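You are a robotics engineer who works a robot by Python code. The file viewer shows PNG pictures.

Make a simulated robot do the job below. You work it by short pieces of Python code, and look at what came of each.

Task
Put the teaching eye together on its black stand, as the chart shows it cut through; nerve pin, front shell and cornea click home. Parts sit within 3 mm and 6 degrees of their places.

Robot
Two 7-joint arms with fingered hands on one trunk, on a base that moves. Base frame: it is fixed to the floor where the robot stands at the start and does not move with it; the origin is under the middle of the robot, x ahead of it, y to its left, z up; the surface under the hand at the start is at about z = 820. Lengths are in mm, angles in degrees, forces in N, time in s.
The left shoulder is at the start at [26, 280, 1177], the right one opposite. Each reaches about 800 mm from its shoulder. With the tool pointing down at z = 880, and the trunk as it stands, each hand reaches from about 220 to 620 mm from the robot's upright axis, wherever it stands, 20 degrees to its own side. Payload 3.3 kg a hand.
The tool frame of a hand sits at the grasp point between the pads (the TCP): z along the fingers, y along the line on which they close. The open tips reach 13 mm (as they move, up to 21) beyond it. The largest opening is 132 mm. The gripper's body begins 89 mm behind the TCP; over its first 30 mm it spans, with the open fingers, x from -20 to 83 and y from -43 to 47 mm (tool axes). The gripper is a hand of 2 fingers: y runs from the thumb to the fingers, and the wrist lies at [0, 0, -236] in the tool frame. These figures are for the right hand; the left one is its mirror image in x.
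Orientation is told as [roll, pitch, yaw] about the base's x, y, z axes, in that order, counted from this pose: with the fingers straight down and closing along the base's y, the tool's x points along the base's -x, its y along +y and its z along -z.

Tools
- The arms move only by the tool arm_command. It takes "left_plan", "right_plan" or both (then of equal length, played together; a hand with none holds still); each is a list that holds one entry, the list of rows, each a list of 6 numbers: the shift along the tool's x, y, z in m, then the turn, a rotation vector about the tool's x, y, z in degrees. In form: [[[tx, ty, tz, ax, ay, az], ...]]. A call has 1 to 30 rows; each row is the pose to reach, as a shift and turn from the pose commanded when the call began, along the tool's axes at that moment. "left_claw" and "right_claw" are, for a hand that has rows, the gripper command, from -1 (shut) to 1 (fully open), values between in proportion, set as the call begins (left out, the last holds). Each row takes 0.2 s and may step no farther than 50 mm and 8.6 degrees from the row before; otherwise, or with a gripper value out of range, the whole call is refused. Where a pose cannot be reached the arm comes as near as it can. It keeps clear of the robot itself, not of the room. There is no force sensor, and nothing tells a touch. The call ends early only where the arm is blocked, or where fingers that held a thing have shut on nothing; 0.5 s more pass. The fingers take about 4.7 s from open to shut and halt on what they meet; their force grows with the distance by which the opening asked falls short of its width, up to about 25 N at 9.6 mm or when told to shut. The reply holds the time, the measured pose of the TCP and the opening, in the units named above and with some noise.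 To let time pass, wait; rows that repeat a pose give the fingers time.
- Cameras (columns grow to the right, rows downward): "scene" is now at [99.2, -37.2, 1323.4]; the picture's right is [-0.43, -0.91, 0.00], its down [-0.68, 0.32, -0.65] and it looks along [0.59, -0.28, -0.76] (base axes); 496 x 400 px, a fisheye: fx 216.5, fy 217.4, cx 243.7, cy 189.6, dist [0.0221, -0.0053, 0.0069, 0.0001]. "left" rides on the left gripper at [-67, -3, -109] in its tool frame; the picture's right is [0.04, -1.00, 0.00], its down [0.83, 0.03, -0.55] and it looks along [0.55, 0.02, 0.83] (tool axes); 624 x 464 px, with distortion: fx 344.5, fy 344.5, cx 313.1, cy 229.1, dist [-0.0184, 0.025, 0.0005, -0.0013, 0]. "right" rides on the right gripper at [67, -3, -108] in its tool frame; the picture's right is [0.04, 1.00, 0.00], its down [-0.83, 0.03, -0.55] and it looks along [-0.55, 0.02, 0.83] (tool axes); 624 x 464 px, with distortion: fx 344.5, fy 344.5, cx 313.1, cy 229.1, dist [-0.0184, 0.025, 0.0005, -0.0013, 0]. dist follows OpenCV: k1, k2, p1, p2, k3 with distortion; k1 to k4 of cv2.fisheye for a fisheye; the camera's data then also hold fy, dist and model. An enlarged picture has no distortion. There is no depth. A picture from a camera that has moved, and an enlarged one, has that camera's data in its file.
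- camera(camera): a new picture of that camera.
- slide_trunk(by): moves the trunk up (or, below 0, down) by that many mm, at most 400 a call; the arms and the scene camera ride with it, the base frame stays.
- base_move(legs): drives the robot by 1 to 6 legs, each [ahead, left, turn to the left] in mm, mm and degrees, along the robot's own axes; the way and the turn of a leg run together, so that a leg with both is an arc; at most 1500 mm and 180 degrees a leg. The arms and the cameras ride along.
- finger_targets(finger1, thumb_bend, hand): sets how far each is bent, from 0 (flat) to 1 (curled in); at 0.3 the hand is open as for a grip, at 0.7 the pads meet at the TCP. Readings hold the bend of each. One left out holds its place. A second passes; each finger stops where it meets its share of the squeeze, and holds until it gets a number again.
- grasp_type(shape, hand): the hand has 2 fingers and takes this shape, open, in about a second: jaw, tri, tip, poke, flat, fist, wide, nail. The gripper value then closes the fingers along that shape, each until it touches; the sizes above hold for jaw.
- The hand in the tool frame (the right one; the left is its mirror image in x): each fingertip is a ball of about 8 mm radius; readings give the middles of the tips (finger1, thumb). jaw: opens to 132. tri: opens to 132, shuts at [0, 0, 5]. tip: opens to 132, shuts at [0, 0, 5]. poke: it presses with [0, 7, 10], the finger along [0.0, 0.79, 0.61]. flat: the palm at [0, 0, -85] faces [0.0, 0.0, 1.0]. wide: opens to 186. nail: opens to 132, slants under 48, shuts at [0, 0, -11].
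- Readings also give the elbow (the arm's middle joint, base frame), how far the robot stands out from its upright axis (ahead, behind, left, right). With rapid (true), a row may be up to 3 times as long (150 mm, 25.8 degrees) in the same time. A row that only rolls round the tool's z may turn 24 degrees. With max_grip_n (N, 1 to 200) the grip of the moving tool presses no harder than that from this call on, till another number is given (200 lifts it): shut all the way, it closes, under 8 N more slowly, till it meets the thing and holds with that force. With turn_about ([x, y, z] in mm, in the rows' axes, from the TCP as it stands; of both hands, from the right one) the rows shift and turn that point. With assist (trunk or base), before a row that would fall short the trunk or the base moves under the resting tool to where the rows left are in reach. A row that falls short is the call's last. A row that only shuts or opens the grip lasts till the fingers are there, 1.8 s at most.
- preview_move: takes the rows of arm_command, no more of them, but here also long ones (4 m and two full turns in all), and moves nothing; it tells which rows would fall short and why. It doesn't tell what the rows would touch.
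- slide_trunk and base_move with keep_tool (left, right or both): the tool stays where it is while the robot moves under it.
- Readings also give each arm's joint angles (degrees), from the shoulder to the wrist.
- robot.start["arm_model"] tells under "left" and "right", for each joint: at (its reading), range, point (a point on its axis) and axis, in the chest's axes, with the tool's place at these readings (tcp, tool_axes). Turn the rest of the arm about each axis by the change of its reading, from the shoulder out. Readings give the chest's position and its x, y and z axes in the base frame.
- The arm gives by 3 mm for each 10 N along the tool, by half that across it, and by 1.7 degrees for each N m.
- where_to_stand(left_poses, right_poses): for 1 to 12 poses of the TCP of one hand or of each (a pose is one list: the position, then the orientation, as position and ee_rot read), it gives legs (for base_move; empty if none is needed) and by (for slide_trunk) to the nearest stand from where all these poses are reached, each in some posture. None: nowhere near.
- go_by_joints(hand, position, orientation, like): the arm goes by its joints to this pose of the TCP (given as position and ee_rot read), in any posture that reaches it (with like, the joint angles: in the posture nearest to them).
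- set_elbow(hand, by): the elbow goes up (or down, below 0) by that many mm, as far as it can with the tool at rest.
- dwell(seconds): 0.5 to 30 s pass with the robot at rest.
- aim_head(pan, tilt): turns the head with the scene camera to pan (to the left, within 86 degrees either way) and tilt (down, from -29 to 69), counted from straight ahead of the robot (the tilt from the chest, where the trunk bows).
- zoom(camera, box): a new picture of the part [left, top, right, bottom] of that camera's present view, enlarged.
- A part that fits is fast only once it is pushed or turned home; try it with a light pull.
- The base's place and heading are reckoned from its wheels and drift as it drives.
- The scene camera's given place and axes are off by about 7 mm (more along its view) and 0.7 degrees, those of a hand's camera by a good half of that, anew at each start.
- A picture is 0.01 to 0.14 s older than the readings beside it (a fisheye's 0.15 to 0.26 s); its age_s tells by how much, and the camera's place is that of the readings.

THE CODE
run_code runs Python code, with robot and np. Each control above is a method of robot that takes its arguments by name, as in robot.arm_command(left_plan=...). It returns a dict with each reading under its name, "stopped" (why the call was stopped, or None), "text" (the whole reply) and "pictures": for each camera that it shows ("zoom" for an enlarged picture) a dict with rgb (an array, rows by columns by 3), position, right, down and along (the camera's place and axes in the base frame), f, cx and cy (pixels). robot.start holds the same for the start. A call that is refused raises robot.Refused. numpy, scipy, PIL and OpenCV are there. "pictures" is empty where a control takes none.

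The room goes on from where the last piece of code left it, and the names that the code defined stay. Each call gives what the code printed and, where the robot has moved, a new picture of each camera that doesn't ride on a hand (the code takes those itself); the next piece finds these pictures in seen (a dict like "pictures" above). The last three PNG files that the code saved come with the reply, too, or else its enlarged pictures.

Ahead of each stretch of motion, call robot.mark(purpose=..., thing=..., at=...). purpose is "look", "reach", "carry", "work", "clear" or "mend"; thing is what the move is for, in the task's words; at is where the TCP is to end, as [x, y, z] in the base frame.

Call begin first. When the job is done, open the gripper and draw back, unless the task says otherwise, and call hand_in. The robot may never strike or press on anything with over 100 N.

Request:
begin()

```text
The code runs in /workdir/runs/start0.
time_s: 0.0
left_position: [345.9, 12.0, 1067.7]
left_ee_rot: [0.1, 0.1, 0.0]
left_finger_gap: 132.0
left_shape: jaw
left_bend: [0.3, 0.3]
left_fingertips: [[-0.5, 74.2, 5.2], [-0.4, -75.0, 5.3]]
left_joint angles: [131.7, -9.7, -99.2, 77.0, -83.7, 41.8, -94.2]
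left_elbow: [246.2, 202.3, 1355.1]
right_position: [304.4, -276.0, 1156.3]
right_ee_rot: [0.1, 0.2, -0.1]
right_finger_gap: 132.0
right_shape: jaw
right_bend: [0.3, 0.3]
right_fingertips: [[-0.1, 73.7, 4.9], [0.4, -74.1, 5.2]]
right_joint angles: [162.8, 30.5, -123.6, 108.9, -83.7, 57.3, 63.1]
right_elbow: [128.6, -406.8, 1421.4]
trunk travel left (down, up): [-459.0, 302.0]
robot x, y, heading: [2.9, 2.2, -0.2]
stands out: [438.0, 280.0, 339.0, 480.0]
chest position: [9.9, -1.4, 1176.8]
chest axes: [[0.9994, 0.0, -0.0338], [0.0, 1.0, 0.0014], [0.0338, -0.0014, 0.9994]]
head pan, tilt: [-25.2, 48.9]
at 0 s; pictures: scene
```

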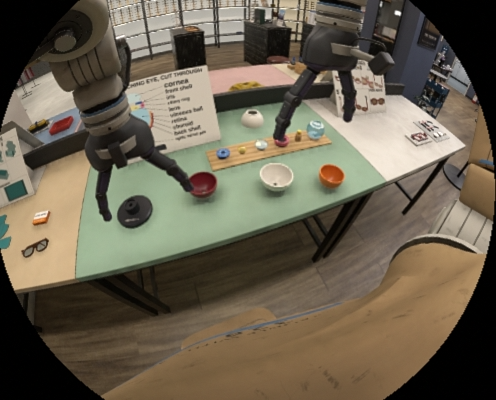

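```python
from PIL import Image
import cv2
def save(p,name,scale=1):
    im=Image.fromarray(p['rgb'] if isinstance(p,dict) else p)
    if scale!=1: im=im.resize((int(im.width*scale),int(im.height*scale)),Image.LANCZOS)
    im.save(name)
z1=robot.zoom(camera='scene',box=[115,55,235,165])
print(z1['text']); print({k:(v if k!='rgb' else v.shape) for k,v in z1['pictures']['zoom'].items()})
save(z1['pictures']['zoom'],'a.png')
z2=robot.zoom(camera='scene',box=[180,95,355,215])
save(z2['pictures']['zoom'],'b.png')
z3=robot.zoom(camera='scene',box=[100,160,220,250])
save(z3['pictures']['zoom'],'c.png')
print({k:v for k,v in robot.start.items() if k not in('pictures','text')})
```

```text
3.09 times; it has an f, cx and cy of its own
{'position': array([  99.2,  -37.2, 1323.4]), 'right': array([-4.253e-01, -9.051e-01,  1.000e-04]), 'down': array([-0.6846,  0.3216, -0.6542]), 'along': array([ 0.5921, -0.2783, -0.7563]), 'f': 669.7, 'cx': 522.8, 'cy': 558.1, 'age_s': 0.208, 'rgb': (496, 496, 3)}
{'stopped': None, 'time_s': 0.0, 'left_position': [345.9, 12.0, 1067.7], 'left_ee_rot': [0.1, 0.1, 0.0], 'left_finger_gap': 132.0, 'left_shape': 'jaw', 'left_bend': [0.3, 0.3], 'left_fingertips': [[-0.5, 74.2, 5.2], [-0.4, -75.0, 5.3]], 'left_joint angles': [131.7, -9.7, -99.2, 77.0, -83.7, 41.8, -94.2], 'left_elbow': [246.2, 202.3, 1355.1], 'right_position': [304.4, -276.0, 1156.3], 'right_ee_rot': [0.1, 0.2, -0.1], 'right_finger_gap': 132.0, 'right_shape': 'jaw', 'right_bend': [0.3, 0.3], 'right_fingertips': [[-0.1, 73.7, 4.9], [0.4, -74.1, 5.2]], 'right_joint angles': [162.8, 30.5, -123.6, 108.9, -83.7, 57.3, 63.1], 'right_elbow': [128.6, -406.8, 1421.4], 'trunk travel left (down, up)': [-459.0, 302.0], 'robot x, y, heading': [2.9, 2.2, -0.2], 'stands out': [438.0, 280.0, 339.0, 480.0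], 'chest position': [9.9, -1.4, 1176.8], 'chest axes': [[0.9994, 0.0, -0.0338], [0.0, 1.0, 0.0014], [0.0338, -0.0014, 0.9994]], 'head pan, tilt': [-25.2, 48.9], 'arm_model': {'left': {'at': [131.71, -9.7, -99.17, 77.01, -83.73, 41.82, -94.19], 'range': [[-66.0, 170.0], [-23.0, 147.0], [-147.0, 147.0], [2.0, 144.0], [-84.0, 84.0], [-115.0, 115.0], [-172.0, 172.0]], 'point': [[16.3, 215.8, 0.6], [16.3, 281.8, 0.5], [80.4, 267.2, 58.0], [229.5, 205.5, 185.8], [279.1, 11.8, 190.6], [328.0, 15.1, 139.6], [330.0, 15.0, 84.6]], 'axis': [[0.0, -1.0, 0.0014], [-0.6678, 0.0011, 0.7444], [-0.7337, 0.1676, -0.6584], [0.6792, 0.1561, -0.7171], [-0.7189, -0.0555, -0.6929], [-0.0729, 0.9973, -0.0043], [-0.0359, 0.0017, 0.9994]], 'slides': [False, False, False, False, False, False, False], 'tcp': [336.5, 14.7, -96.6], 'tool_axes': [[-0.9994, 0.0002, -0.0359], [0.0002, 1.0, -0.0017], [0.0359, -0.0017, -0.9994]]}, 'right': {'at': [162.8, 30.45, -123.64, 108.95, -83.71, 57.32, 63.07], 'range': [[-66.0, 170.0], [-23.0, 147.0], [-147.0, 147.0], [2.0, 144.0], [-84.0, 84.0], [-115.0, 115.0], [-172.0, 172.0]], 'point': [[16.3, -212.5, 1.2], [16.3, -278.6, 1.3], [38.3, -322.8, 73.3], [108.2, -405.5, 248.3], [227.1, -245.5, 264.6], [281.5, -272.6, 228.3], [283.4, -272.6, 173.3]], 'axis': [[0.0, -1.0, 0.0014], [0.9562, -0.0004, -0.2927], [0.2523, -0.5057, 0.825], [-0.7139, 0.4783, 0.5115], [0.4507, -0.2452, 0.8583], [0.4544, 0.8906, 0.0158], [0.0356, -0.0004, -0.9994]], 'slides': [False, False, False, False, False, False, False], 'tcp': [289.9, -272.7, -7.9], 'tool_axes': [[-0.9994, 0.0021, -0.0356], [0.0021, 1.0, -0.0004], [0.0356, -0.0004, -0.9994]]}}}
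at 0 s; pictures: a.png, b.png, c.png
```

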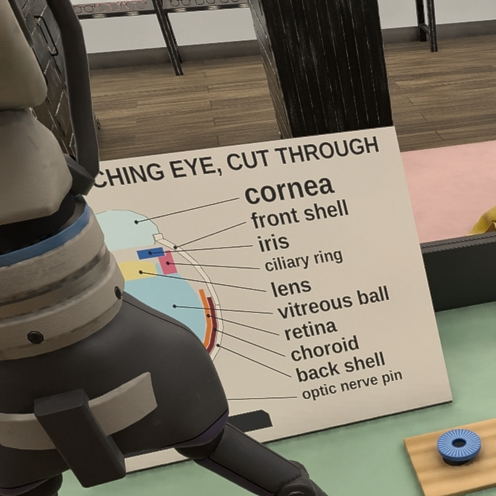

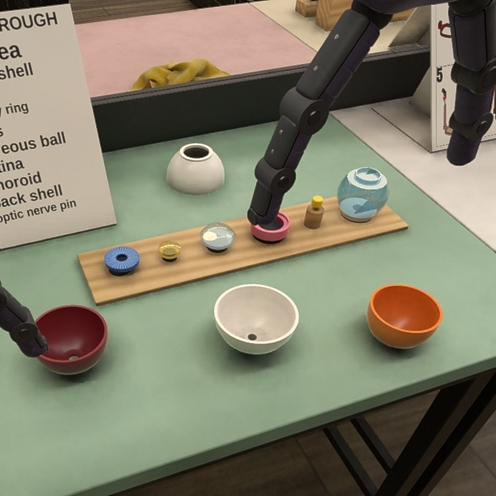

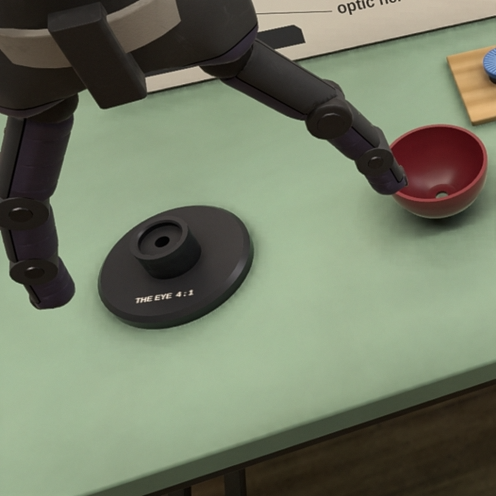

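```python
L0=robot.camera(camera='left')['pictures']['left']; R0=robot.camera(camera='right')['pictures']['right']; S0=robot.camera(camera='scene')['pictures']['scene']
save(L0,'a.png',1.5); save(R0,'b.png',1.5); save(S0,'c.png',2)
for p in (L0,R0,S0): print({k:(v if k!='rgb' else v.shape) for k,v in p.items()})
```

```text
{'position': array([ 412.7,    8.6, 1174.9]), 'right': array([-4.100e-02, -9.992e-01,  5.000e-04]), 'down': array([-0.8317,  0.0344,  0.5543]), 'along': array([-0.5538,  0.0224, -0.8324]), 'f': 344.5, 'cx': 313.1, 'cy': 229.1, 'fy': 344.5, 'dist': array([-0.0184,  0.025 ,  0.0005, -0.0013,  0.    ]), 'model': 'radial', 'age_s': 0.039, 'rgb': (464, 624, 3)}
{'position': array([ 237.1, -277.8, 1265.6]), 'right': array([-0.039 ,  0.9992,  0.0034]), 'down': array([0.8335, 0.0306, 0.5518]), 'along': array([ 0.5513,  0.0244, -0.834 ]), 'f': 344.5, 'cx': 313.1, 'cy': 229.1, 'fy': 344.5, 'dist': array([-0.0184,  0.025 ,  0.0005, -0.0013,  0.    ]), 'model': 'radial', 'age_s': 0.045, 'rgb': (464, 624, 3)}
{'position': array([  99.2,  -37.2, 1323.4]), 'right': array([-4.253e-01, -9.051e-01,  1.000e-04]), 'down': array([-0.6846,  0.3216, -0.6542]), 'along': array([ 0.5921, -0.2783, -0.7563]), 'f': 216.5, 'cx': 243.7, 'cy': 189.6, 'fy': 217.4, 'dist': array([ 0.0221, -0.0053,  0.0069,  0.0001]), 'model': 'fisheye', 'age_s': 0.208, 'rgb': (400, 496, 3)}
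at 0 s; pictures: a.png, b.png, c.png
```

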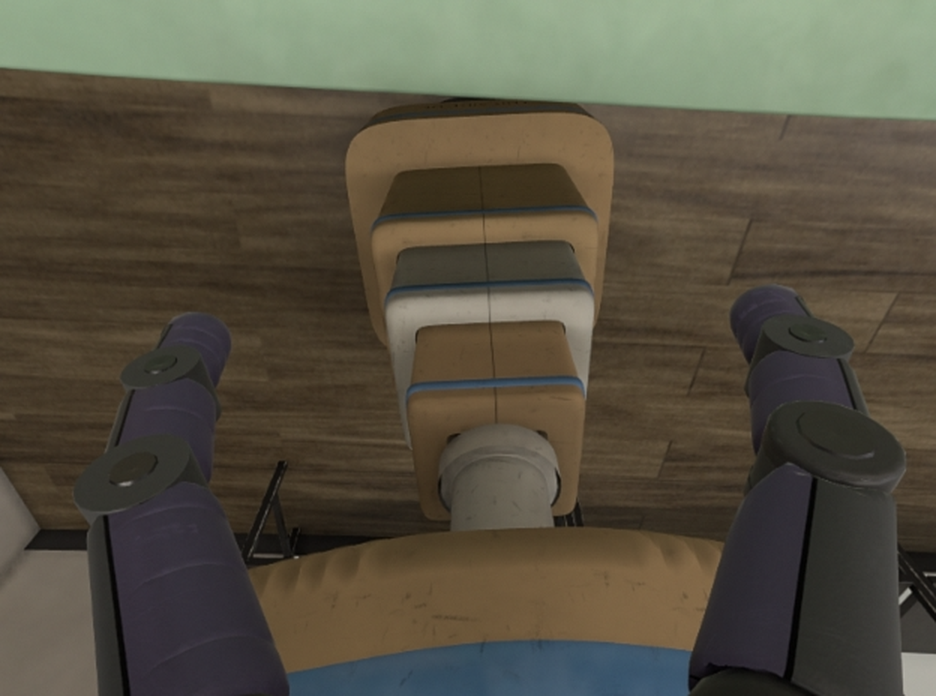

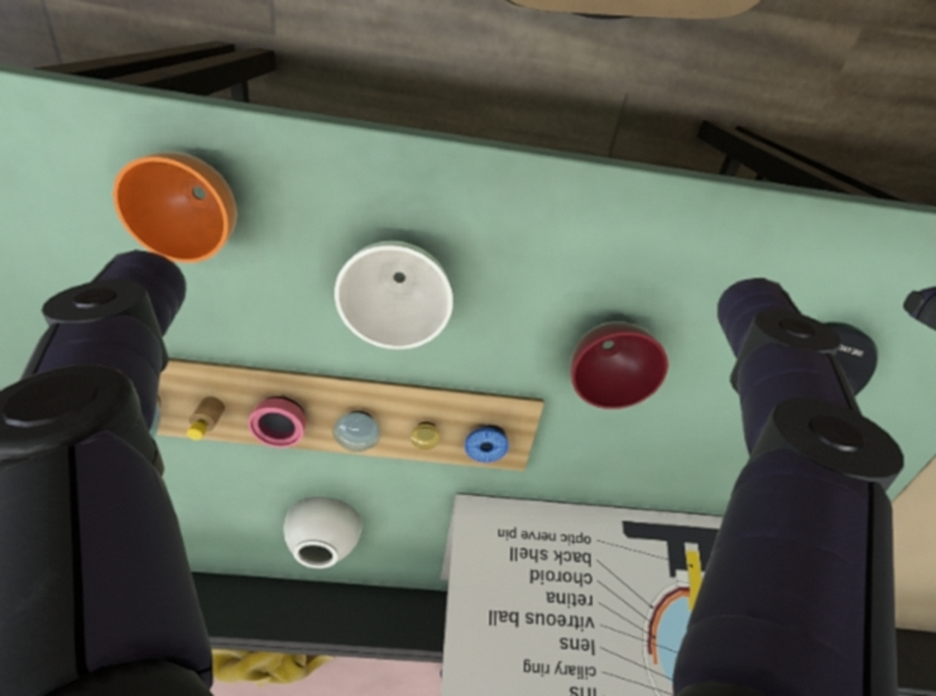

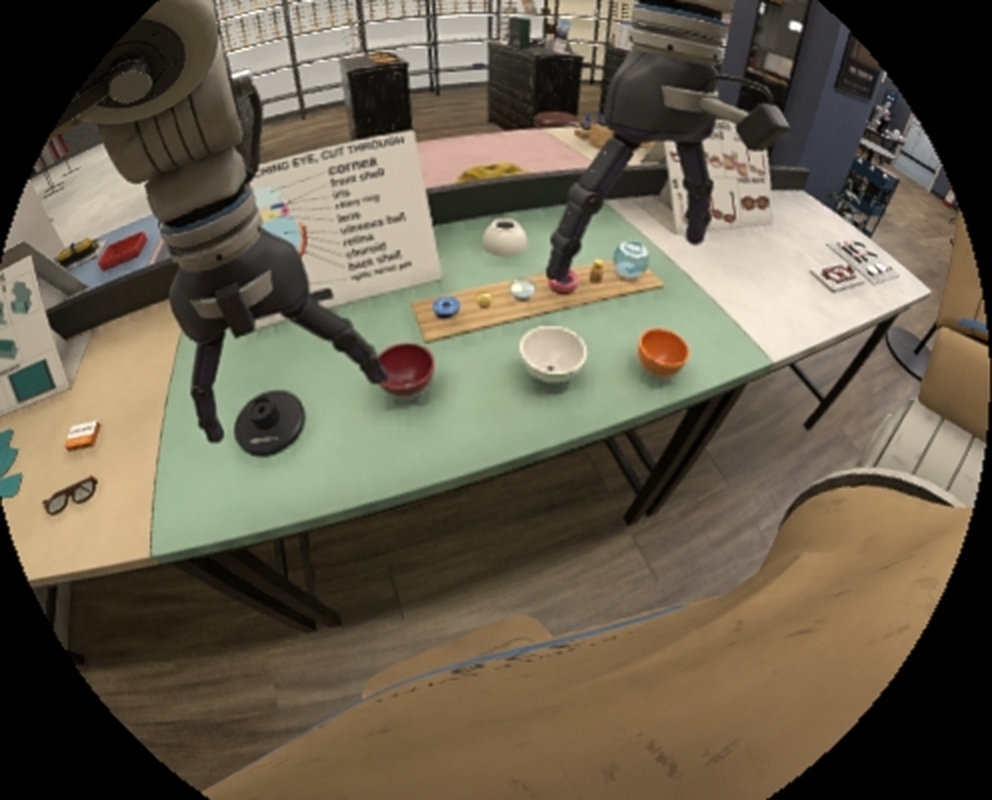

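```python
def Z(cam,box):
    return robot.zoom(camera=cam,box=[float(b) for b in box])['pictures']['zoom']
def ray(p,u,v):
    if 'dist' in p and p.get('model')=='fisheye':
        K=np.array([[p['f'],0,p['cx']],[0,p['fy'],p['cy']],[0,0,1]])
        x,y=cv2.fisheye.undistortPoints(np.array([[[u,v]]],float),K,np.array(p['dist']))[0,0]
    elif 'dist' in p:
        K=np.array([[p['f'],0,p['cx']],[0,p['fy'],p['cy']],[0,0,1]])
        x,y=cv2.undistortPoints(np.array([[[u,v]]],float),K,np.array(p['dist']))[0,0]
    else:
        x,y=(u-p['cx'])/p['f'],(v-p['cy'])/p['f']
    d=x*p['right']+y*p['down']+p['along']
    return np.array(p['position'],float),d/np.linalg.norm(d)
def onz(p,u,v,z):
    o,d=ray(p,u,v); return o+d*(z-o[2])/d[2]
def proj(p,P):
    P=np.atleast_2d(np.array(P,float))-p['position']
    C=np.stack([P@p['right'],P@p['down'],P@p['along']],1)
    if 'dist' in p:
        K=np.array([[p['f'],0,p['cx']],[0,p['fy'],p['cy']],[0,0,1]])
        if p.get('model')=='fisheye':
            return cv2.fisheye.projectPoints(C[None],np.zeros(3),np.zeros(3),K,np.array(p['dist']))[0][0]
        return cv2.projectPoints(C,np.zeros(3),np.zeros(3),K,np.array(p['dist']))[0][:,0]
    return np.stack([p['f']*C[:,0]/C[:,2]+p['cx'],p['f']*C[:,1]/C[:,2]+p['cy']],1)
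def tri(*obs):
    A=np.zeros((3,3));b=np.zeros(3);rs=[]
    for p,u,v in obs:
        o,d=ray(p,u,v);M=np.eye(3)-np.outer(d,d);A+=M;b+=M@o;rs.append((o,d))
    X=np.linalg.solve(A,b)
    return X,[np.linalg.norm(np.cross(X-o,d)) for o,d in rs]
def mont(ps,name,cols=None):
    ims=[p['rgb'] if isinstance(p,dict) else p for p in ps]
    cols=cols or len(ims)
    h=max(i.shape[0] for i in ims);w=max(i.shape[1] for i in ims)
    rows=(len(ims)+cols-1)//cols
    M=np.zeros((rows*h,cols*w,3),np.uint8)
    for k,i in enumerate(ims): M[k//cols*h:k//cols*h+i.shape[0],k%cols*w:k%cols*w+i.shape[1]]=i
    save(M,name)
zs=[Z('scene',[x-22,y-22,x+22,y+22]) for x,y in [(232,152),(272,143),(307,132),(252,120),(135,210),(140,110)]]
mont(zs,'a.png',3)
zr=[Z('right',[x-52,y-39,x+52,y+39]) for x,y in [(155,280),(280,290),(215,355),(430,400)]]
mont([np.rot90(z['rgb'],2) for z in zr],'b.png',2)
print([z['f'] for z in zs+zr])
```

```text
[1850.3, 1850.3, 1850.3, 1850.3, 1834.4, 1640.0, 2020.1, 2022.3, 2018.1, 2018.1]
at 0 s; pictures: a.png, b.png
```

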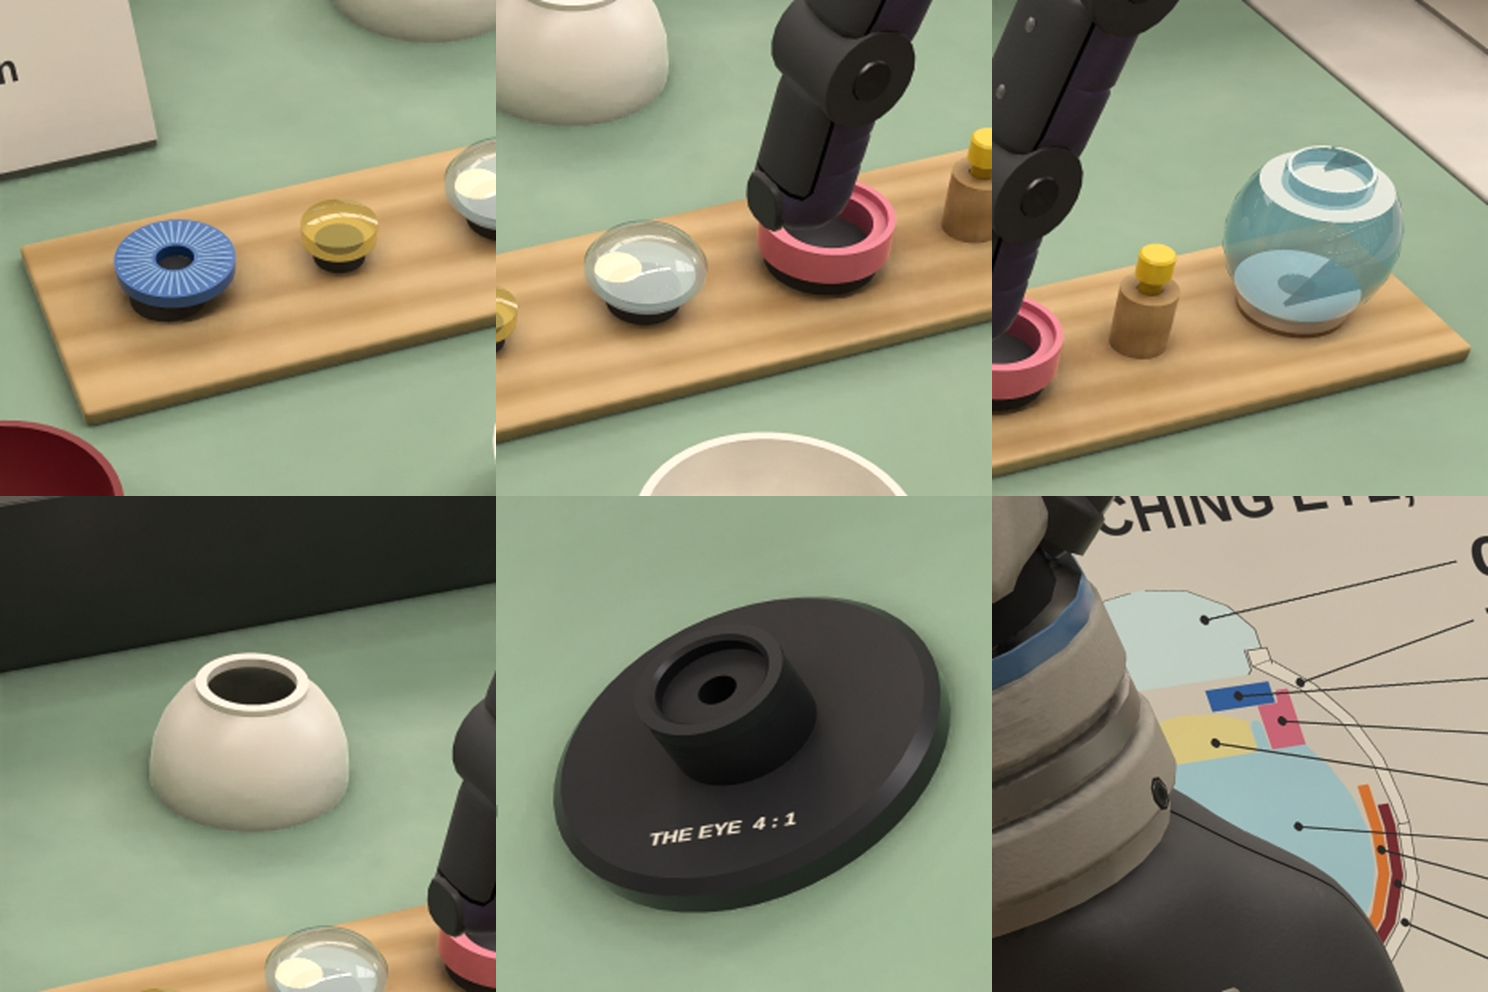

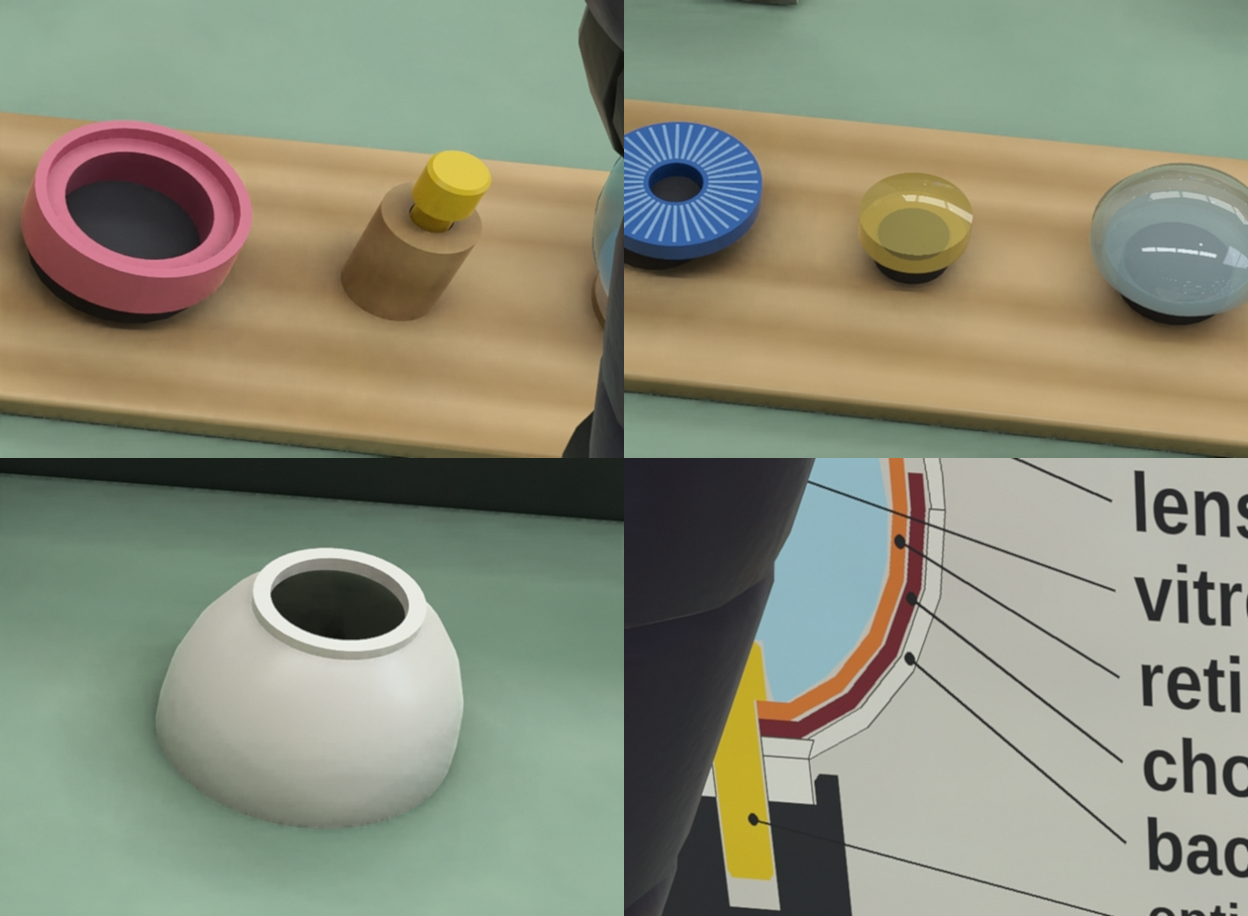

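```python
def r180(z,u,v): 
    h,w=z['rgb'].shape[:2]; return (z,w-1-u,h-1-v)
print(zr[0]['rgb'].shape)
print('pin top',tri((zs[2],1157-992,255),r180(zr[0],458,172)))
print('iris top',tri((zs[0],175,258),r180(zr[1],676-624,182)))
print('front top',tri((zs[3],252,680-496),r180(zr[2],339,598-458)))
print('lens',tri((zs[0],339,228),r180(zr[1],915-624,218)))
print('cornea',tri((zs[1],646-496,266),r180(zr[1],1180-624,238)))
print('stand',onz(zs[4],752-496,746-496,830), onz(zs[4],716-496,682-496,855))
for n,(u,v) in dict(red=(406,364),white=(552,348),orange=(664,347)).items(): print(n,onz(S0,u/2,v/2,860))
zs2=[Z('scene',[x-22,y-22,x+22,y+22]) for x,y in [(203,185),(276,177),(332,177)]]
zr2=[Z('right',[x-56,y-42,x+56,y+42]) for x,y in [(413,243),(262,196),(117,138)]]
mont(zs2,'a.png'); mont(zr2,'b.png')
```

```text
(458, 624, 3)
pin top (array([ 692.13057782, -588.07575498,  807.84417464]), [np.float64(8.079847847688233), np.float64(8.079847847688207)])
iris top (array([ 699.30411939, -236.74792646,  803.81847854]), [np.float64(3.7002983057475753), np.float64(3.7002983057474084)])
front top (array([ 928.16064714, -476.44494814,  804.38665658]), [np.float64(3.5060804693851595), np.float64(3.506080469385035)])
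lens (array([ 691.89668147, -312.40912584,  799.19080097]), [np.float64(4.493907712952568), np.float64(4.493907712952501)])
cornea (array([ 686.32088048, -394.68381017,  800.50310008]), [np.float64(5.516976261053941), np.float64(5.516976261053897)])
stand [547.82810189 115.98557297 830.        ] [555.932116   116.15517114 855.        ]
red [ 539.84584066 -111.50134808  860.        ]
white [ 476.78388238 -323.352663    860.        ]
orange [ 403.06961488 -493.16632987  860.        ]
at 0 s; pictures: a.png, b.png
```

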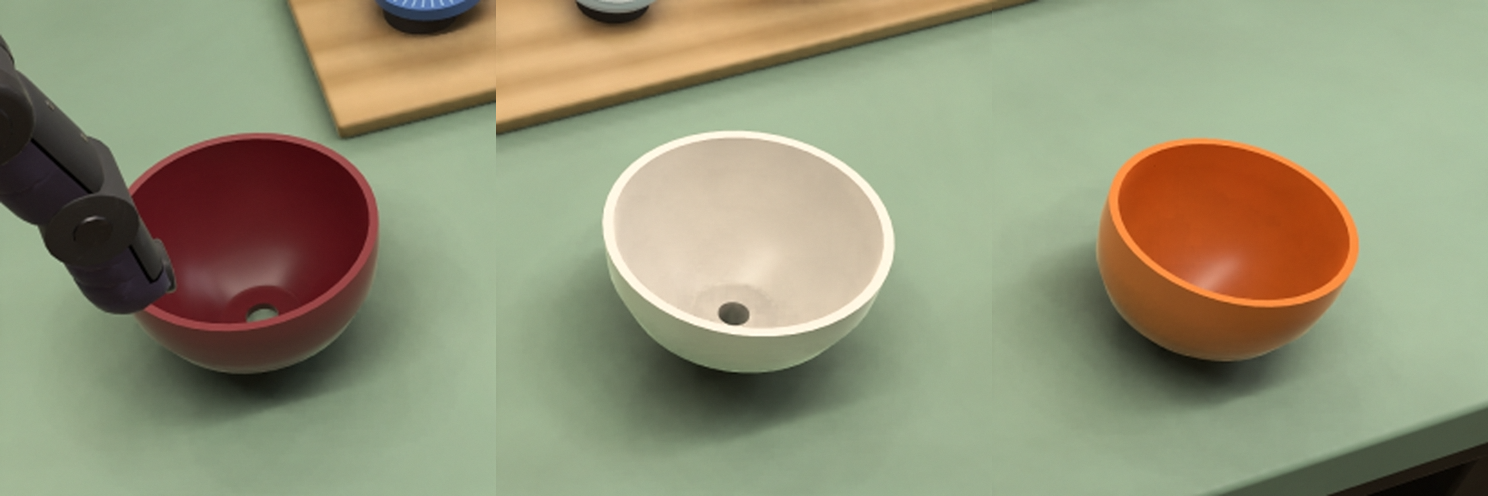

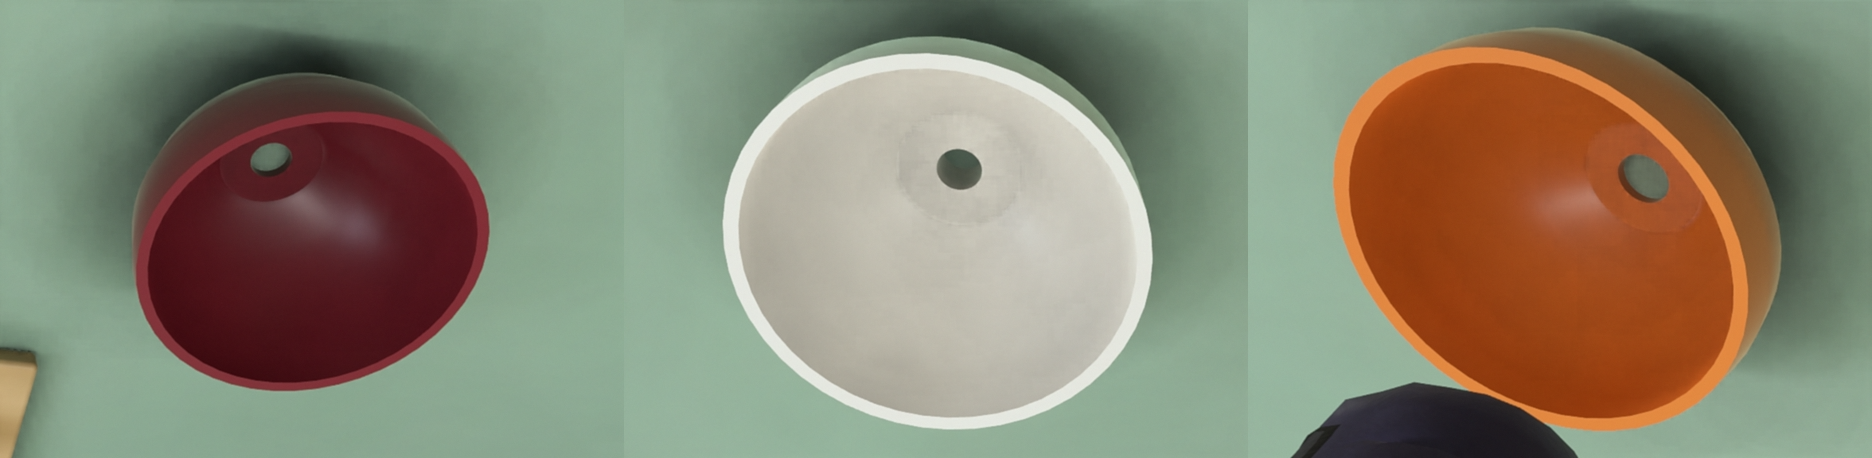

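```python
np.set_printoptions(precision=1,suppress=True,linewidth=150)
from scipy.spatial.transform import Rotation as Rot
from scipy.optimize import least_squares
print('edge L',onz(L0,0,68/1.5,820),onz(L0,620,119/1.5,820))
print('edge R',onz(R0,0,74/1.5,820),onz(R0,620,210/1.5,820))
print('edge S',onz(S0,152/2,553/2,820),onz(S0,770/2,365/2,820))
print('legs S',onz(S0,340/2,618/2,0),onz(S0,632/2,522/2,0),'R',onz(R0,705/1.5,130/1.5,0),onz(R0,272/1.5,58/1.5,0))
print('chart',onz(S0,441/2,279/2,820),onz(R0,455/1.5,493/1.5,820),onz(S0,255/2,328/2,820))
for n,(u,v,z) in dict(orange=(175,208,868),white=(394,296,875),red=(620,370,868),iris=(487,446,842),lens=(425,436,842),cornea=(356,431,845),ring=(277,425,847),pin=(194,434,875),front=(316,553,872)).items(): print(n,onz(R0,u/1.5,v/1.5,z))
print('ball',onz(zs[2],1313-992,240,860),'pin S',onz(zs[2],1157-992,255,875))
AM=robot.start['arm_model']
def fk_chest(hand,q):
    m=AM[hand]; R=np.eye(3); t=np.zeros(3); pts=[]
    for i in range(7):
        a=np.array(m['axis'][i]);a=a/np.linalg.norm(a);p=np.array(m['point'][i])
        pts.append(R@p+t)
        Ri=Rot.from_rotvec(a*np.radians(q[i]-m['at'][i])).as_matrix()
        t=t+R@(p-Ri@p); R=R@Ri
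    return R@np.array(m['tcp'])+t, R@np.array(m['tool_axes']).T, np.array(pts)
print(fk_chest('right',AM['right']['at']))
print(fk_chest('right',[0]*7))
print(fk_chest('left',[0]*7))
```

```text
edge L [388.2 292.7 820. ] [ 336.8 -283.   820. ]
edge R [ 298.9 -630.6  820. ] [374.6 137.5 820. ]
edge S [403.1 338.  820. ] [ 303.3 -707.8  820. ]
legs S [466.9 280.4   0. ] [ 364.6 -693.6    0. ] R [459.9 281.8   0. ] [ 352.5 -693.9    0. ]
chart [ 767.4 -250.2  820. ] [ 761.3 -274.5  820. ] [799.5 125.6 820. ]
orange [ 380.6 -502.3  868. ]
white [ 448.9 -332.8  875. ]
red [ 524.9 -121.   868. ]
iris [ 655.2 -240.3  842. ]
lens [ 642.3 -310.3  842. ]
cornea [ 634.7 -385.7  845. ]
ring [ 627.1 -470.   847. ]
pin [ 616.5 -544.   875. ]
front [ 817.5 -445.6  872. ]
ball [ 622.3 -602.4  860. ] pin S [ 624.4 -517.2  875. ]
(array([ 289.9, -272.7,   -7.9]), array([[-1.,  0.,  0.],
       [ 0.,  1., -0.],
       [-0., -0., -1.]]), array([[  16.3, -212.5,    1.2],
       [  16.3, -278.6,    1.3],
       [  38.3, -322.8,   73.3],
       [ 108.2, -405.5,  248.3],
       [ 227.1, -245.5,  264.6],
       [ 281.5, -272.6,  228.3],
       [ 283.4, -272.6,  173.3]]))
(array([  18.8, -280. , -795. ]), array([[ 0.,  1.,  0.],
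       [ 1., -0., -0.],
       [-0.,  0., -1.]]), array([[  16.3, -212.5,    1.2],
       [  16.3, -278.6,    1.3],
       [  16.6, -278.8,  -86. ],
       [  45.6, -279.1, -289.8],
       [  17.8, -279.4, -487.8],
       [  18.1, -279.5, -558.6],
       [  18.3, -279.6, -613.7]]))
(array([  18.8,  280.8, -795.8]), array([[ 0.,  1.,  0.],
       [ 1., -0., -0.],
       [-0.,  0., -1.]]), array([[  16.3,  215.8,    0.6],
       [  16.3,  281.8,    0.5],
       [  16.6,  281.7,  -86.8],
       [  45.5,  281.4, -290.6],
       [  17.9,  281.1, -488.7],
       [  18.1,  281.1, -559.5],
       [  18.3,  281. , -614.5]]))
at 0 s; pictures: none, as the robot has not moved
```

```python
R_DOWN=np.diag([-1.,1,-1])
def rpy2R(r): return Rot.from_euler('xyz',r,degrees=True).as_matrix()@R_DOWN
def R2rpy(R): return Rot.from_matrix(R@R_DOWN.T).as_euler('xyz',degrees=True)
def ik(hand,P,R,cp,cR,q0):
    rng=np.array(AM[hand]['range']); Pc=cR.T@(np.array(P,float)-cp); Rc=cR.T@R
    mid=rng.mean(1); half=(rng[:,1]-rng[:,0])/2
    def f(q):
        p,r,_=fk_chest(hand,q)
        return np.r_[p-Pc,Rot.from_matrix(r@Rc.T).as_rotvec()*300,2*((q-mid)/half)**3]
    s=least_squares(f,np.clip(q0,rng[:,0]+1,rng[:,1]-1),bounds=(rng[:,0],rng[:,1]),max_nfev=40)
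    return s.x,np.linalg.norm(s.fun[:6])
T=dict(stand=(555,116,880),standhi=(555,116,1020),orange=(380,-502,865),white=(449,-333,865),red=(525,-121,865),iris=(655,-240,843),pin=(617,-540,872),ball=(610,-625,865),front=(817,-445,845))
for bx,by,h in [(170,-50,0),(170,-50,15),(170,-50,25),(170,-80,30),(160,-80,35)]:
    Rz=Rot.from_euler('z',h,degrees=True).as_matrix()
    sh=np.array([bx,by,0])+Rz@np.array([26,-280,1177])
    print(bx,by,h,sh,{k:int(np.linalg.norm(np.array(v)+[0,0,236]-sh)) for k,v in T.items()})
print(robot.where_to_stand(right_poses=[list(v)+[0,0,0] for v in T.values()])['text'])
```

```text
170 -50 0 [ 196. -330. 1177.] {'stand': 575, 'standhi': 577, 'orange': 263, 'white': 264, 'red': 397, 'iris': 477, 'pin': 475, 'ball': 514, 'front': 638}
170 -50 15 [ 267.6 -313.7 1177. ] {'stand': 520, 'standhi': 522, 'orange': 232, 'white': 197, 'red': 330, 'iris': 406, 'pin': 421, 'ball': 468, 'front': 572}
170 -50 25 [ 311.9 -292.8 1177. ] {'stand': 479, 'standhi': 482, 'orange': 232, 'white': 161, 'red': 284, 'iris': 360, 'pin': 398, 'ball': 452, 'front': 536}
170 -80 30 [ 332.5 -309.5 1177. ] {'stand': 484, 'standhi': 486, 'orange': 212, 'white': 141, 'red': 279, 'iris': 344, 'pin': 372, 'ball': 426, 'front': 512}
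160 -80 35 [ 341.9 -294.4 1177. ] {'stand': 466, 'standhi': 469, 'orange': 224, 'white': 136, 'red': 263, 'iris': 332, 'pin': 375, 'ball': 432, 'front': 507}
legs: [[150.0, -300.0, 0.0], [0.0, 0.0, 90.0]]
by: 200.0
at 0 s; pictures: scene
```

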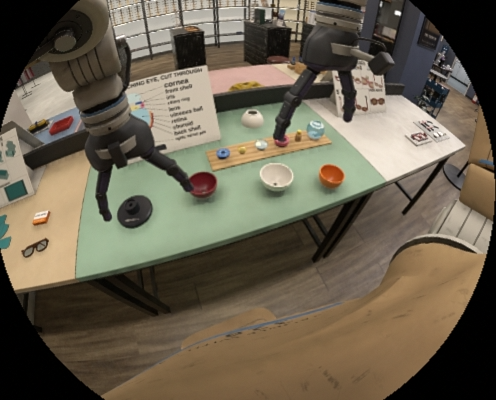

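```python
cR0=np.array(robot.start['chest axes']).T
def chest(bx,by,h,dz):
    Rz=Rot.from_euler('z',h,degrees=True).as_matrix()
    return np.array([bx,by,0])+Rz@np.array([7,-3.6,1176.8+dz]),Rz@cR0
for st in [(165,0,15,80),(170,-80,35,140),(170,-100,40,150)]:
    cp,cR=chest(*st); print(st)
    q=np.array(AM['right']['at'])
    for k in ['white','standhi','stand','red','orange','pin','ball','iris','front']:
        q,e=ik('right',T[k],rpy2R([0,0,20]),cp,cR,q)
        print('  ',k,q,round(e,1),'elbow',cp+cR@fk_chest('right',q)[2][3])
```

```text
(165, 0, 15, 80)
   white [  78.9   79.5 -104.9  138.2  -72.6  -21.7   50.6] 0.1 elbow [ 407.  -518.6 1232.5]
   standhi [ 118.4  -21.3 -123.4   61.9  -61.4   41.7   81.5] 0.1 elbow [ 461.   -80.6 1361.2]
   stand [  90.4  -23.  -116.    44.6  -70.4   16.9   65.9] 1.5 elbow [ 474.   -67.4 1238.8]
   red [  96.    25.6 -119.3  114.4  -63.3   -7.4   81. ] 0.0 elbow [ 551.5 -296.  1263.6]
   orange [  56.7  116.  -100.8  124.8  -45.9   -9.8   -1.8] 0.0 elbow [ 247.5 -553.6 1311.9]
   pin [  86.5   75.3 -106.2   62.9  -70.3    8.3  -15.7] 0.0 elbow [ 427.5 -506.2 1240.2]
   ball [  82.9   64.9 -125.5   28.2  -62.1   35.1  -31.5] 0.1 elbow [ 461.6 -475.5 1218.8]
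   iris [  89.2   41.5 -113.8   83.   -64.4    1.1   37.2] 0.0 elbow [ 532.  -373.3 1235.1]
   front [  80.    31.7 -147.    14.7  -39.9   50.    12.1] 51.0 elbow [ 534.1 -338.  1182. ]
(170, -80, 35, 140)
   white [ 18.4  81.1 -75.9 141.7 -51.1 -49.1  55.7] 0.0 elbow [ 535.9 -514.3 1250.3]
   standhi [ 107.9   -7.9 -119.8   69.2  -65.    26.    93.6] 0.0 elbow [ 541.5  -85.8 1382.7]
   stand [  82.3  -12.  -115.3   46.   -66.6    9.    76.9] 0.0 elbow [ 526.1  -70.7 1259.5]
   red [  81.5   32.6 -117.3  117.5  -63.9  -22.4   96.8] 0.0 elbow [ 635.5 -264.4 1258.2]
   orange [-22.4  95.5 -99.1 127.1  37.4 -25.5  -4.3] 0.0 elbow [ 515.6 -539.6 1319.3]
   pin [ -2.  103.8 -67.5  95.8 -18.3   8.3  17.8] 0.1 elbow [ 528.1 -526.5 1360.4]
   ball [ -3.9 100.1 -79.6  78.4  -5.   21.6  15. ] 0.0 elbow [ 524.3 -532.3 1340.1]
   iris [ 68.1  61.  -99.5  99.  -61.4 -15.7  50. ] 0.0 elbow [ 612.  -409.4 1246.4]
   front [  69.2   52.1 -129.2   24.   -43.7   40.6   10.2] 0.1 elbow [ 617.8 -374.9 1225.3]
(170, -100, 40, 150)
   white [  7.3  80.  -72.1 141.1 -42.2 -54.2  53. ] 0.0 elbow [ 563.  -506.9 1251.5]
   standhi [ 106.6   -4.4 -120.3   70.9  -64.5   24.    96.7] 0.0 elbow [ 555.6  -83.9 1387.3]
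   stand [  80.8   -8.6 -113.7   46.3  -66.4    6.8   78.6] 0.0 elbow [ 536.7  -70.4 1261.9]
   red [  78.4   34.6 -116.3  117.7  -63.9  -25.1   99.8] 0.0 elbow [ 649.2 -254.8 1256.3]
   orange [ -26.8   87.9 -101.5  125.8   47.   -28.2   -6.3] 0.0 elbow [ 537.8 -538.2 1296.1]
   pin [ -5.  104.4 -76.5  98.7  -6.3   5.6  22.7] 0.1 elbow [ 564.2 -514.7 1371.9]
   ball [-10.7  99.2 -87.5  80.9  10.5  18.   23.7] 0.0 elbow [ 561.  -521.3 1345.1]
   iris [ 57.1  64.9 -88.8 101.2 -62.1 -19.5  51.3] 0.0 elbow [ 625.3 -414.7 1242.8]
   front [  62.1   61.6 -106.    31.4  -52.8   26.     0.8] 0.0 elbow [ 630.8 -399.1 1240.2]
at 0 s; pictures: none, as the robot has not moved
```

```python
np.set_printoptions(precision=4,suppress=True,linewidth=150)
for z in zr+zr2: print(z['position'],z['along'],z['right'],z['f'],z['cx'],z['cy'])
r=robot.camera(camera='right'); print(r.keys(), r['text'])
print(proj(R0,[[304.4,-276+73.7,1156.3-4.9],[304,-276-74.1,1156.3-5.2]]))
zt=[Z('right',[x-56,y-42,x+56,y+42]) for x,y in [(505,215),(92,197)]]
mont(zt,'a.png')
zh=Z('scene',[255,0,405,150]); zl=Z('scene',[65,100,205,240]); mont([zh,zl],'b.png')
```

```text
[ 237.1 -277.8 1265.6] [ 0.5513  0.0244 -0.834 ] [-0.039   0.9992  0.0034] 2020.1 1239.6 -69.4
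[ 237.1 -277.8 1265.6] [ 0.5513  0.0244 -0.834 ] [-0.039   0.9992  0.0034] 2022.3 506.2 -128.8
[ 237.1 -277.8 1265.6] [ 0.5513  0.0244 -0.834 ] [-0.039   0.9992  0.0034] 2018.1 886.8 -509.6
[ 237.1 -277.8 1265.6] [ 0.5513  0.0244 -0.834 ] [-0.039   0.9992  0.0034] 2018.1 -376.3 -774.6
[ 237.1 -277.8 1265.6] [ 0.5513  0.0244 -0.834 ] [-0.039   0.9992  0.0034] 1872.6 -233.1 153.4
[ 237.1 -277.8 1265.6] [ 0.5513  0.0244 -0.834 ] [-0.039   0.9992  0.0034] 1878.1 590.6 410.0
[ 237.1 -277.8 1265.6] [ 0.5513  0.0244 -0.834 ] [-0.039   0.9992  0.0034] 1872.6 1378.1 725.8
dict_keys(['stopped', 'text', 'taken', 'pictures']) taken
[[498.0398 217.3687]
 [114.8786 203.801 ]]
at 0 s; pictures: a.png, b.png
```

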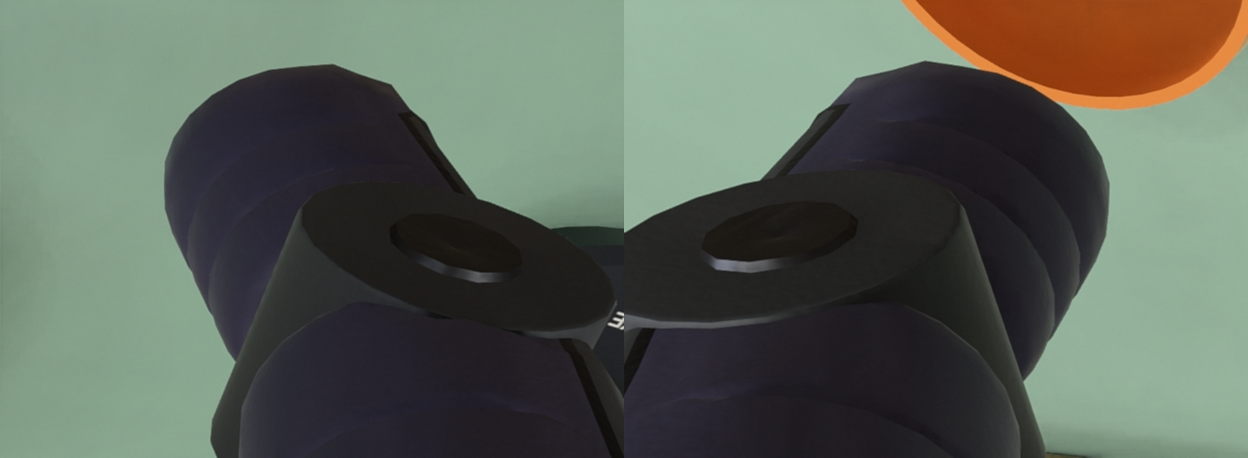

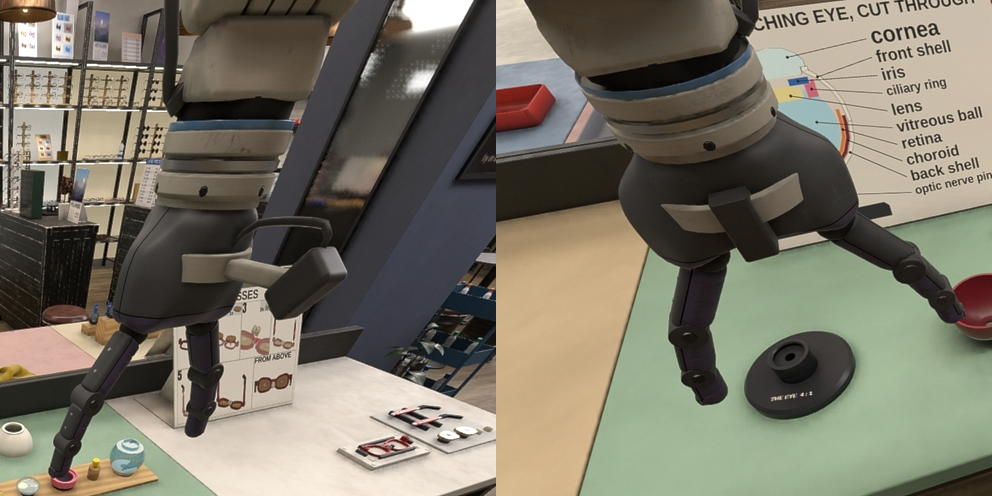

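```python
from scipy.ndimage import map_coordinates, gaussian_filter, gaussian_filter1d
np.set_printoptions(precision=1,suppress=True,linewidth=150)
CAL={'scene':np.zeros(6),'right':np.zeros(6),'left':np.zeros(6)}  # rot(deg), trans(mm) in camera axes
for z in zs+zs2+[S0]: z['cam']='scene'
for z in zr+zr2+zt+[R0]: z['cam']='right'
def Z(cam,box):
    p=robot.zoom(camera=cam,box=[float(b) for b in box])['pictures']['zoom']; p['cam']=cam; return p
def C(cam):
    p=robot.camera(camera=cam)['pictures'][cam]; p['cam']=cam; return p
def cor(p,c=None):
    c=CAL[p['cam']] if c is None else c
    R=np.stack([p['right'],p['down'],p['along']],1); U,_,Vt=np.linalg.svd(R); R=U@Vt
    q=dict(p); q['position']=p['position']+R@c[3:]
    R=R@Rot.from_rotvec(np.radians(c[:3])).as_matrix()
    q['right'],q['down'],q['along']=R.T
    return q
def rays(p,uv):
    uv=np.asarray(uv,float)
    return ((uv[:,0:1]-p['cx'])/p['f'])*p['right']+((uv[:,1:2]-p['cy'])/p['f'])*p['down']+p['along']
def plane(p,uv,z):
    d=rays(p,uv); return p['position']+d*((z-p['position'][2])/d[:,2:3])
def circfit(xy):
    A=np.c_[2*xy,np.ones(len(xy))]; s=np.linalg.lstsq(A,(xy**2).sum(1),rcond=None)[0]
    c0=np.r_[s[:2],np.sqrt(s[2]+s[0]**2+s[1]**2)]
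    if len(xy)>6: c0=least_squares(lambda c:np.linalg.norm(xy-c[:2],axis=1)-c[2],c0,loss='cauchy',f_scale=0.15).x
    return c0
def cpts(c,a): return np.c_[c[0]+c[3]*np.cos(a),c[1]+c[3]*np.sin(a),np.full(len(a),c[2])]
def gimg(p):
    if '_g' not in p: p['_g']=gaussian_filter(np.sqrt(p['rgb'].astype(float)+4)*16,(1,1,0))
    return p['_g']
def snap(p,uv,nrm,w,thr=1.2):
    g=gimg(p); H,W=g.shape[:2]; s=np.arange(-w-1,w+1.01,0.5); out=[]
    for q,n in zip(uv,nrm):
        P=q+s[:,None]*n
        if P[:,0].min()<1 or P[:,0].max()>W-2 or P[:,1].min()<1 or P[:,1].max()>H-2: continue
        pr=np.stack([map_coordinates(g[...,k],[P[:,1],P[:,0]],order=1) for k in range(3)],1)
        d=np.linalg.norm(pr[4:]-pr[:-4],axis=1)/2; i=int(d.argmax())
        if d[i]<thr or i==0 or i==len(d)-1: continue
        den=d[i-1]-2*d[i]+d[i+1]; o=0.5*(d[i-1]-d[i+1])/den if den<0 else 0
        out.append(q+(s[i+2]+0.5*o)*n)
    return np.array(out)
def edge(p,c=None,clicks=None,z=None,ws=(6,3),arc=(0,360),n=72,thr=1.2):
    gimg(p); q=cor(p)
    if clicks is not None:
        f=circfit(plane(q,clicks,z)[:,:2]); c=[f[0],f[1],z,f[2]]
    c=np.array(c,float); a=np.radians(np.linspace(arc[0],arc[1],n,endpoint=False))
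    for w in ws:
        uv=proj(q,cpts(c,a)); t=proj(q,cpts(c,a+0.01))-uv; t/=np.linalg.norm(t,axis=1)[:,None]
        e=snap(p,uv,np.c_[t[:,1],-t[:,0]],w,thr)
        xy=plane(q,e,c[2])[:,:2]; f=circfit(xy); c=np.array([f[0],f[1],c[2],f[2]])
    res=np.linalg.norm(xy-c[:2],axis=1)-c[3]; k=np.abs(res)<0.5
    p.setdefault('_e',[]).append(e[k])
    return c,e[k],res[k].std()
def draw(p):
    im=p['rgb'].copy()
    for e in p.get('_e',[]):
        for u,v in e: cv2.circle(im,(int(round(u)),int(round(v))),1,(0,0,255),-1)
    return im
OBS=[]; CIR={}
def add(name,p,**k):
    if 'clicks' not in k and 'c' not in k: k['c']=CIR[name]
    c,e,s=edge(p,**k); OBS.append((name,p,e)); 
    if name not in CIR: CIR[name]=c
    print(name,p['cam'],c,len(e),round(s,2)); return c
f180=lambda L:[(623-u,457-v) for u,v in L]
add('white_o',zr2[1],clicks=[(99,228),(300,54),(528,255),(330,429)],z=875)
add('red_i',zr2[0],clicks=[(148,270),(340,122),(478,225),(290,383)],z=868)
add('orange_i',zr2[2],clicks=[(101,185),(235,63),(485,295),(355,419)],z=868)
add('front_i',zr[2],clicks=f180([(271,596-458),(335,557-458),(409,602-458),(345,640-458)]),z=872)
add('ring_i',zr[0],clicks=f180([(66,198),(135,151),(214,212),(145,260)]),z=847)
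add('iris_i',zr[1],clicks=f180([(25,182),(52,162),(79,183),(52,202)]),z=842)
add('white_o',zs2[1],clicks=[(107,222),(240,131),(398,242),(265,336)],z=875)
add('red_i',zs2[0],clicks=[(180,158),(260,139),(369,218),(235,324)],z=868)
add('orange_i',zs2[2],clicks=[(125,205),(210,145),(358,245),(265,300)],z=868)
add('front_i',zs[3],clicks=[(207,681-496),(252,658-496),(297,681-496),(252,704-496)],z=872)
add('iris_i',zs[0],clicks=[(155,258),(175,245),(194,258),(175,271)],z=842)
mont([draw(p) for p in zr2+zr[:3]],'a.png',3); mont([draw(p) for p in zs2+[zs[3],zs[0]]],'b.png',3)
```

```text
white_o right [ 453.2 -333.3  875.    50.3] 71 0.08
red_i right [ 527.8 -121.   868.    42.9] 72 0.09
orange_i right [ 384.5 -506.2  868.    39.6] 72 0.07
front_i right [ 821.6 -446.9  872.    21.6] 70 0.13
ring_i right [ 628.5 -470.7  847.    20.1] 72 0.06
iris_i right [ 656.5 -241.1  842.     7.8] 72 0.04
white_o scene [ 462.  -315.7  875.    49.4] 72 0.1
red_i scene [ 532.2 -106.6  868.    42.1] 59 0.08
orange_i scene [ 398.  -487.7  868.    38.8] 72 0.09
front_i scene [ 825.1 -420.1  872.    21.2] 69 0.15
iris_i scene [ 660.8 -222.   842.     7.7] 72 0.08
at 0 s; pictures: a.png, b.png
```

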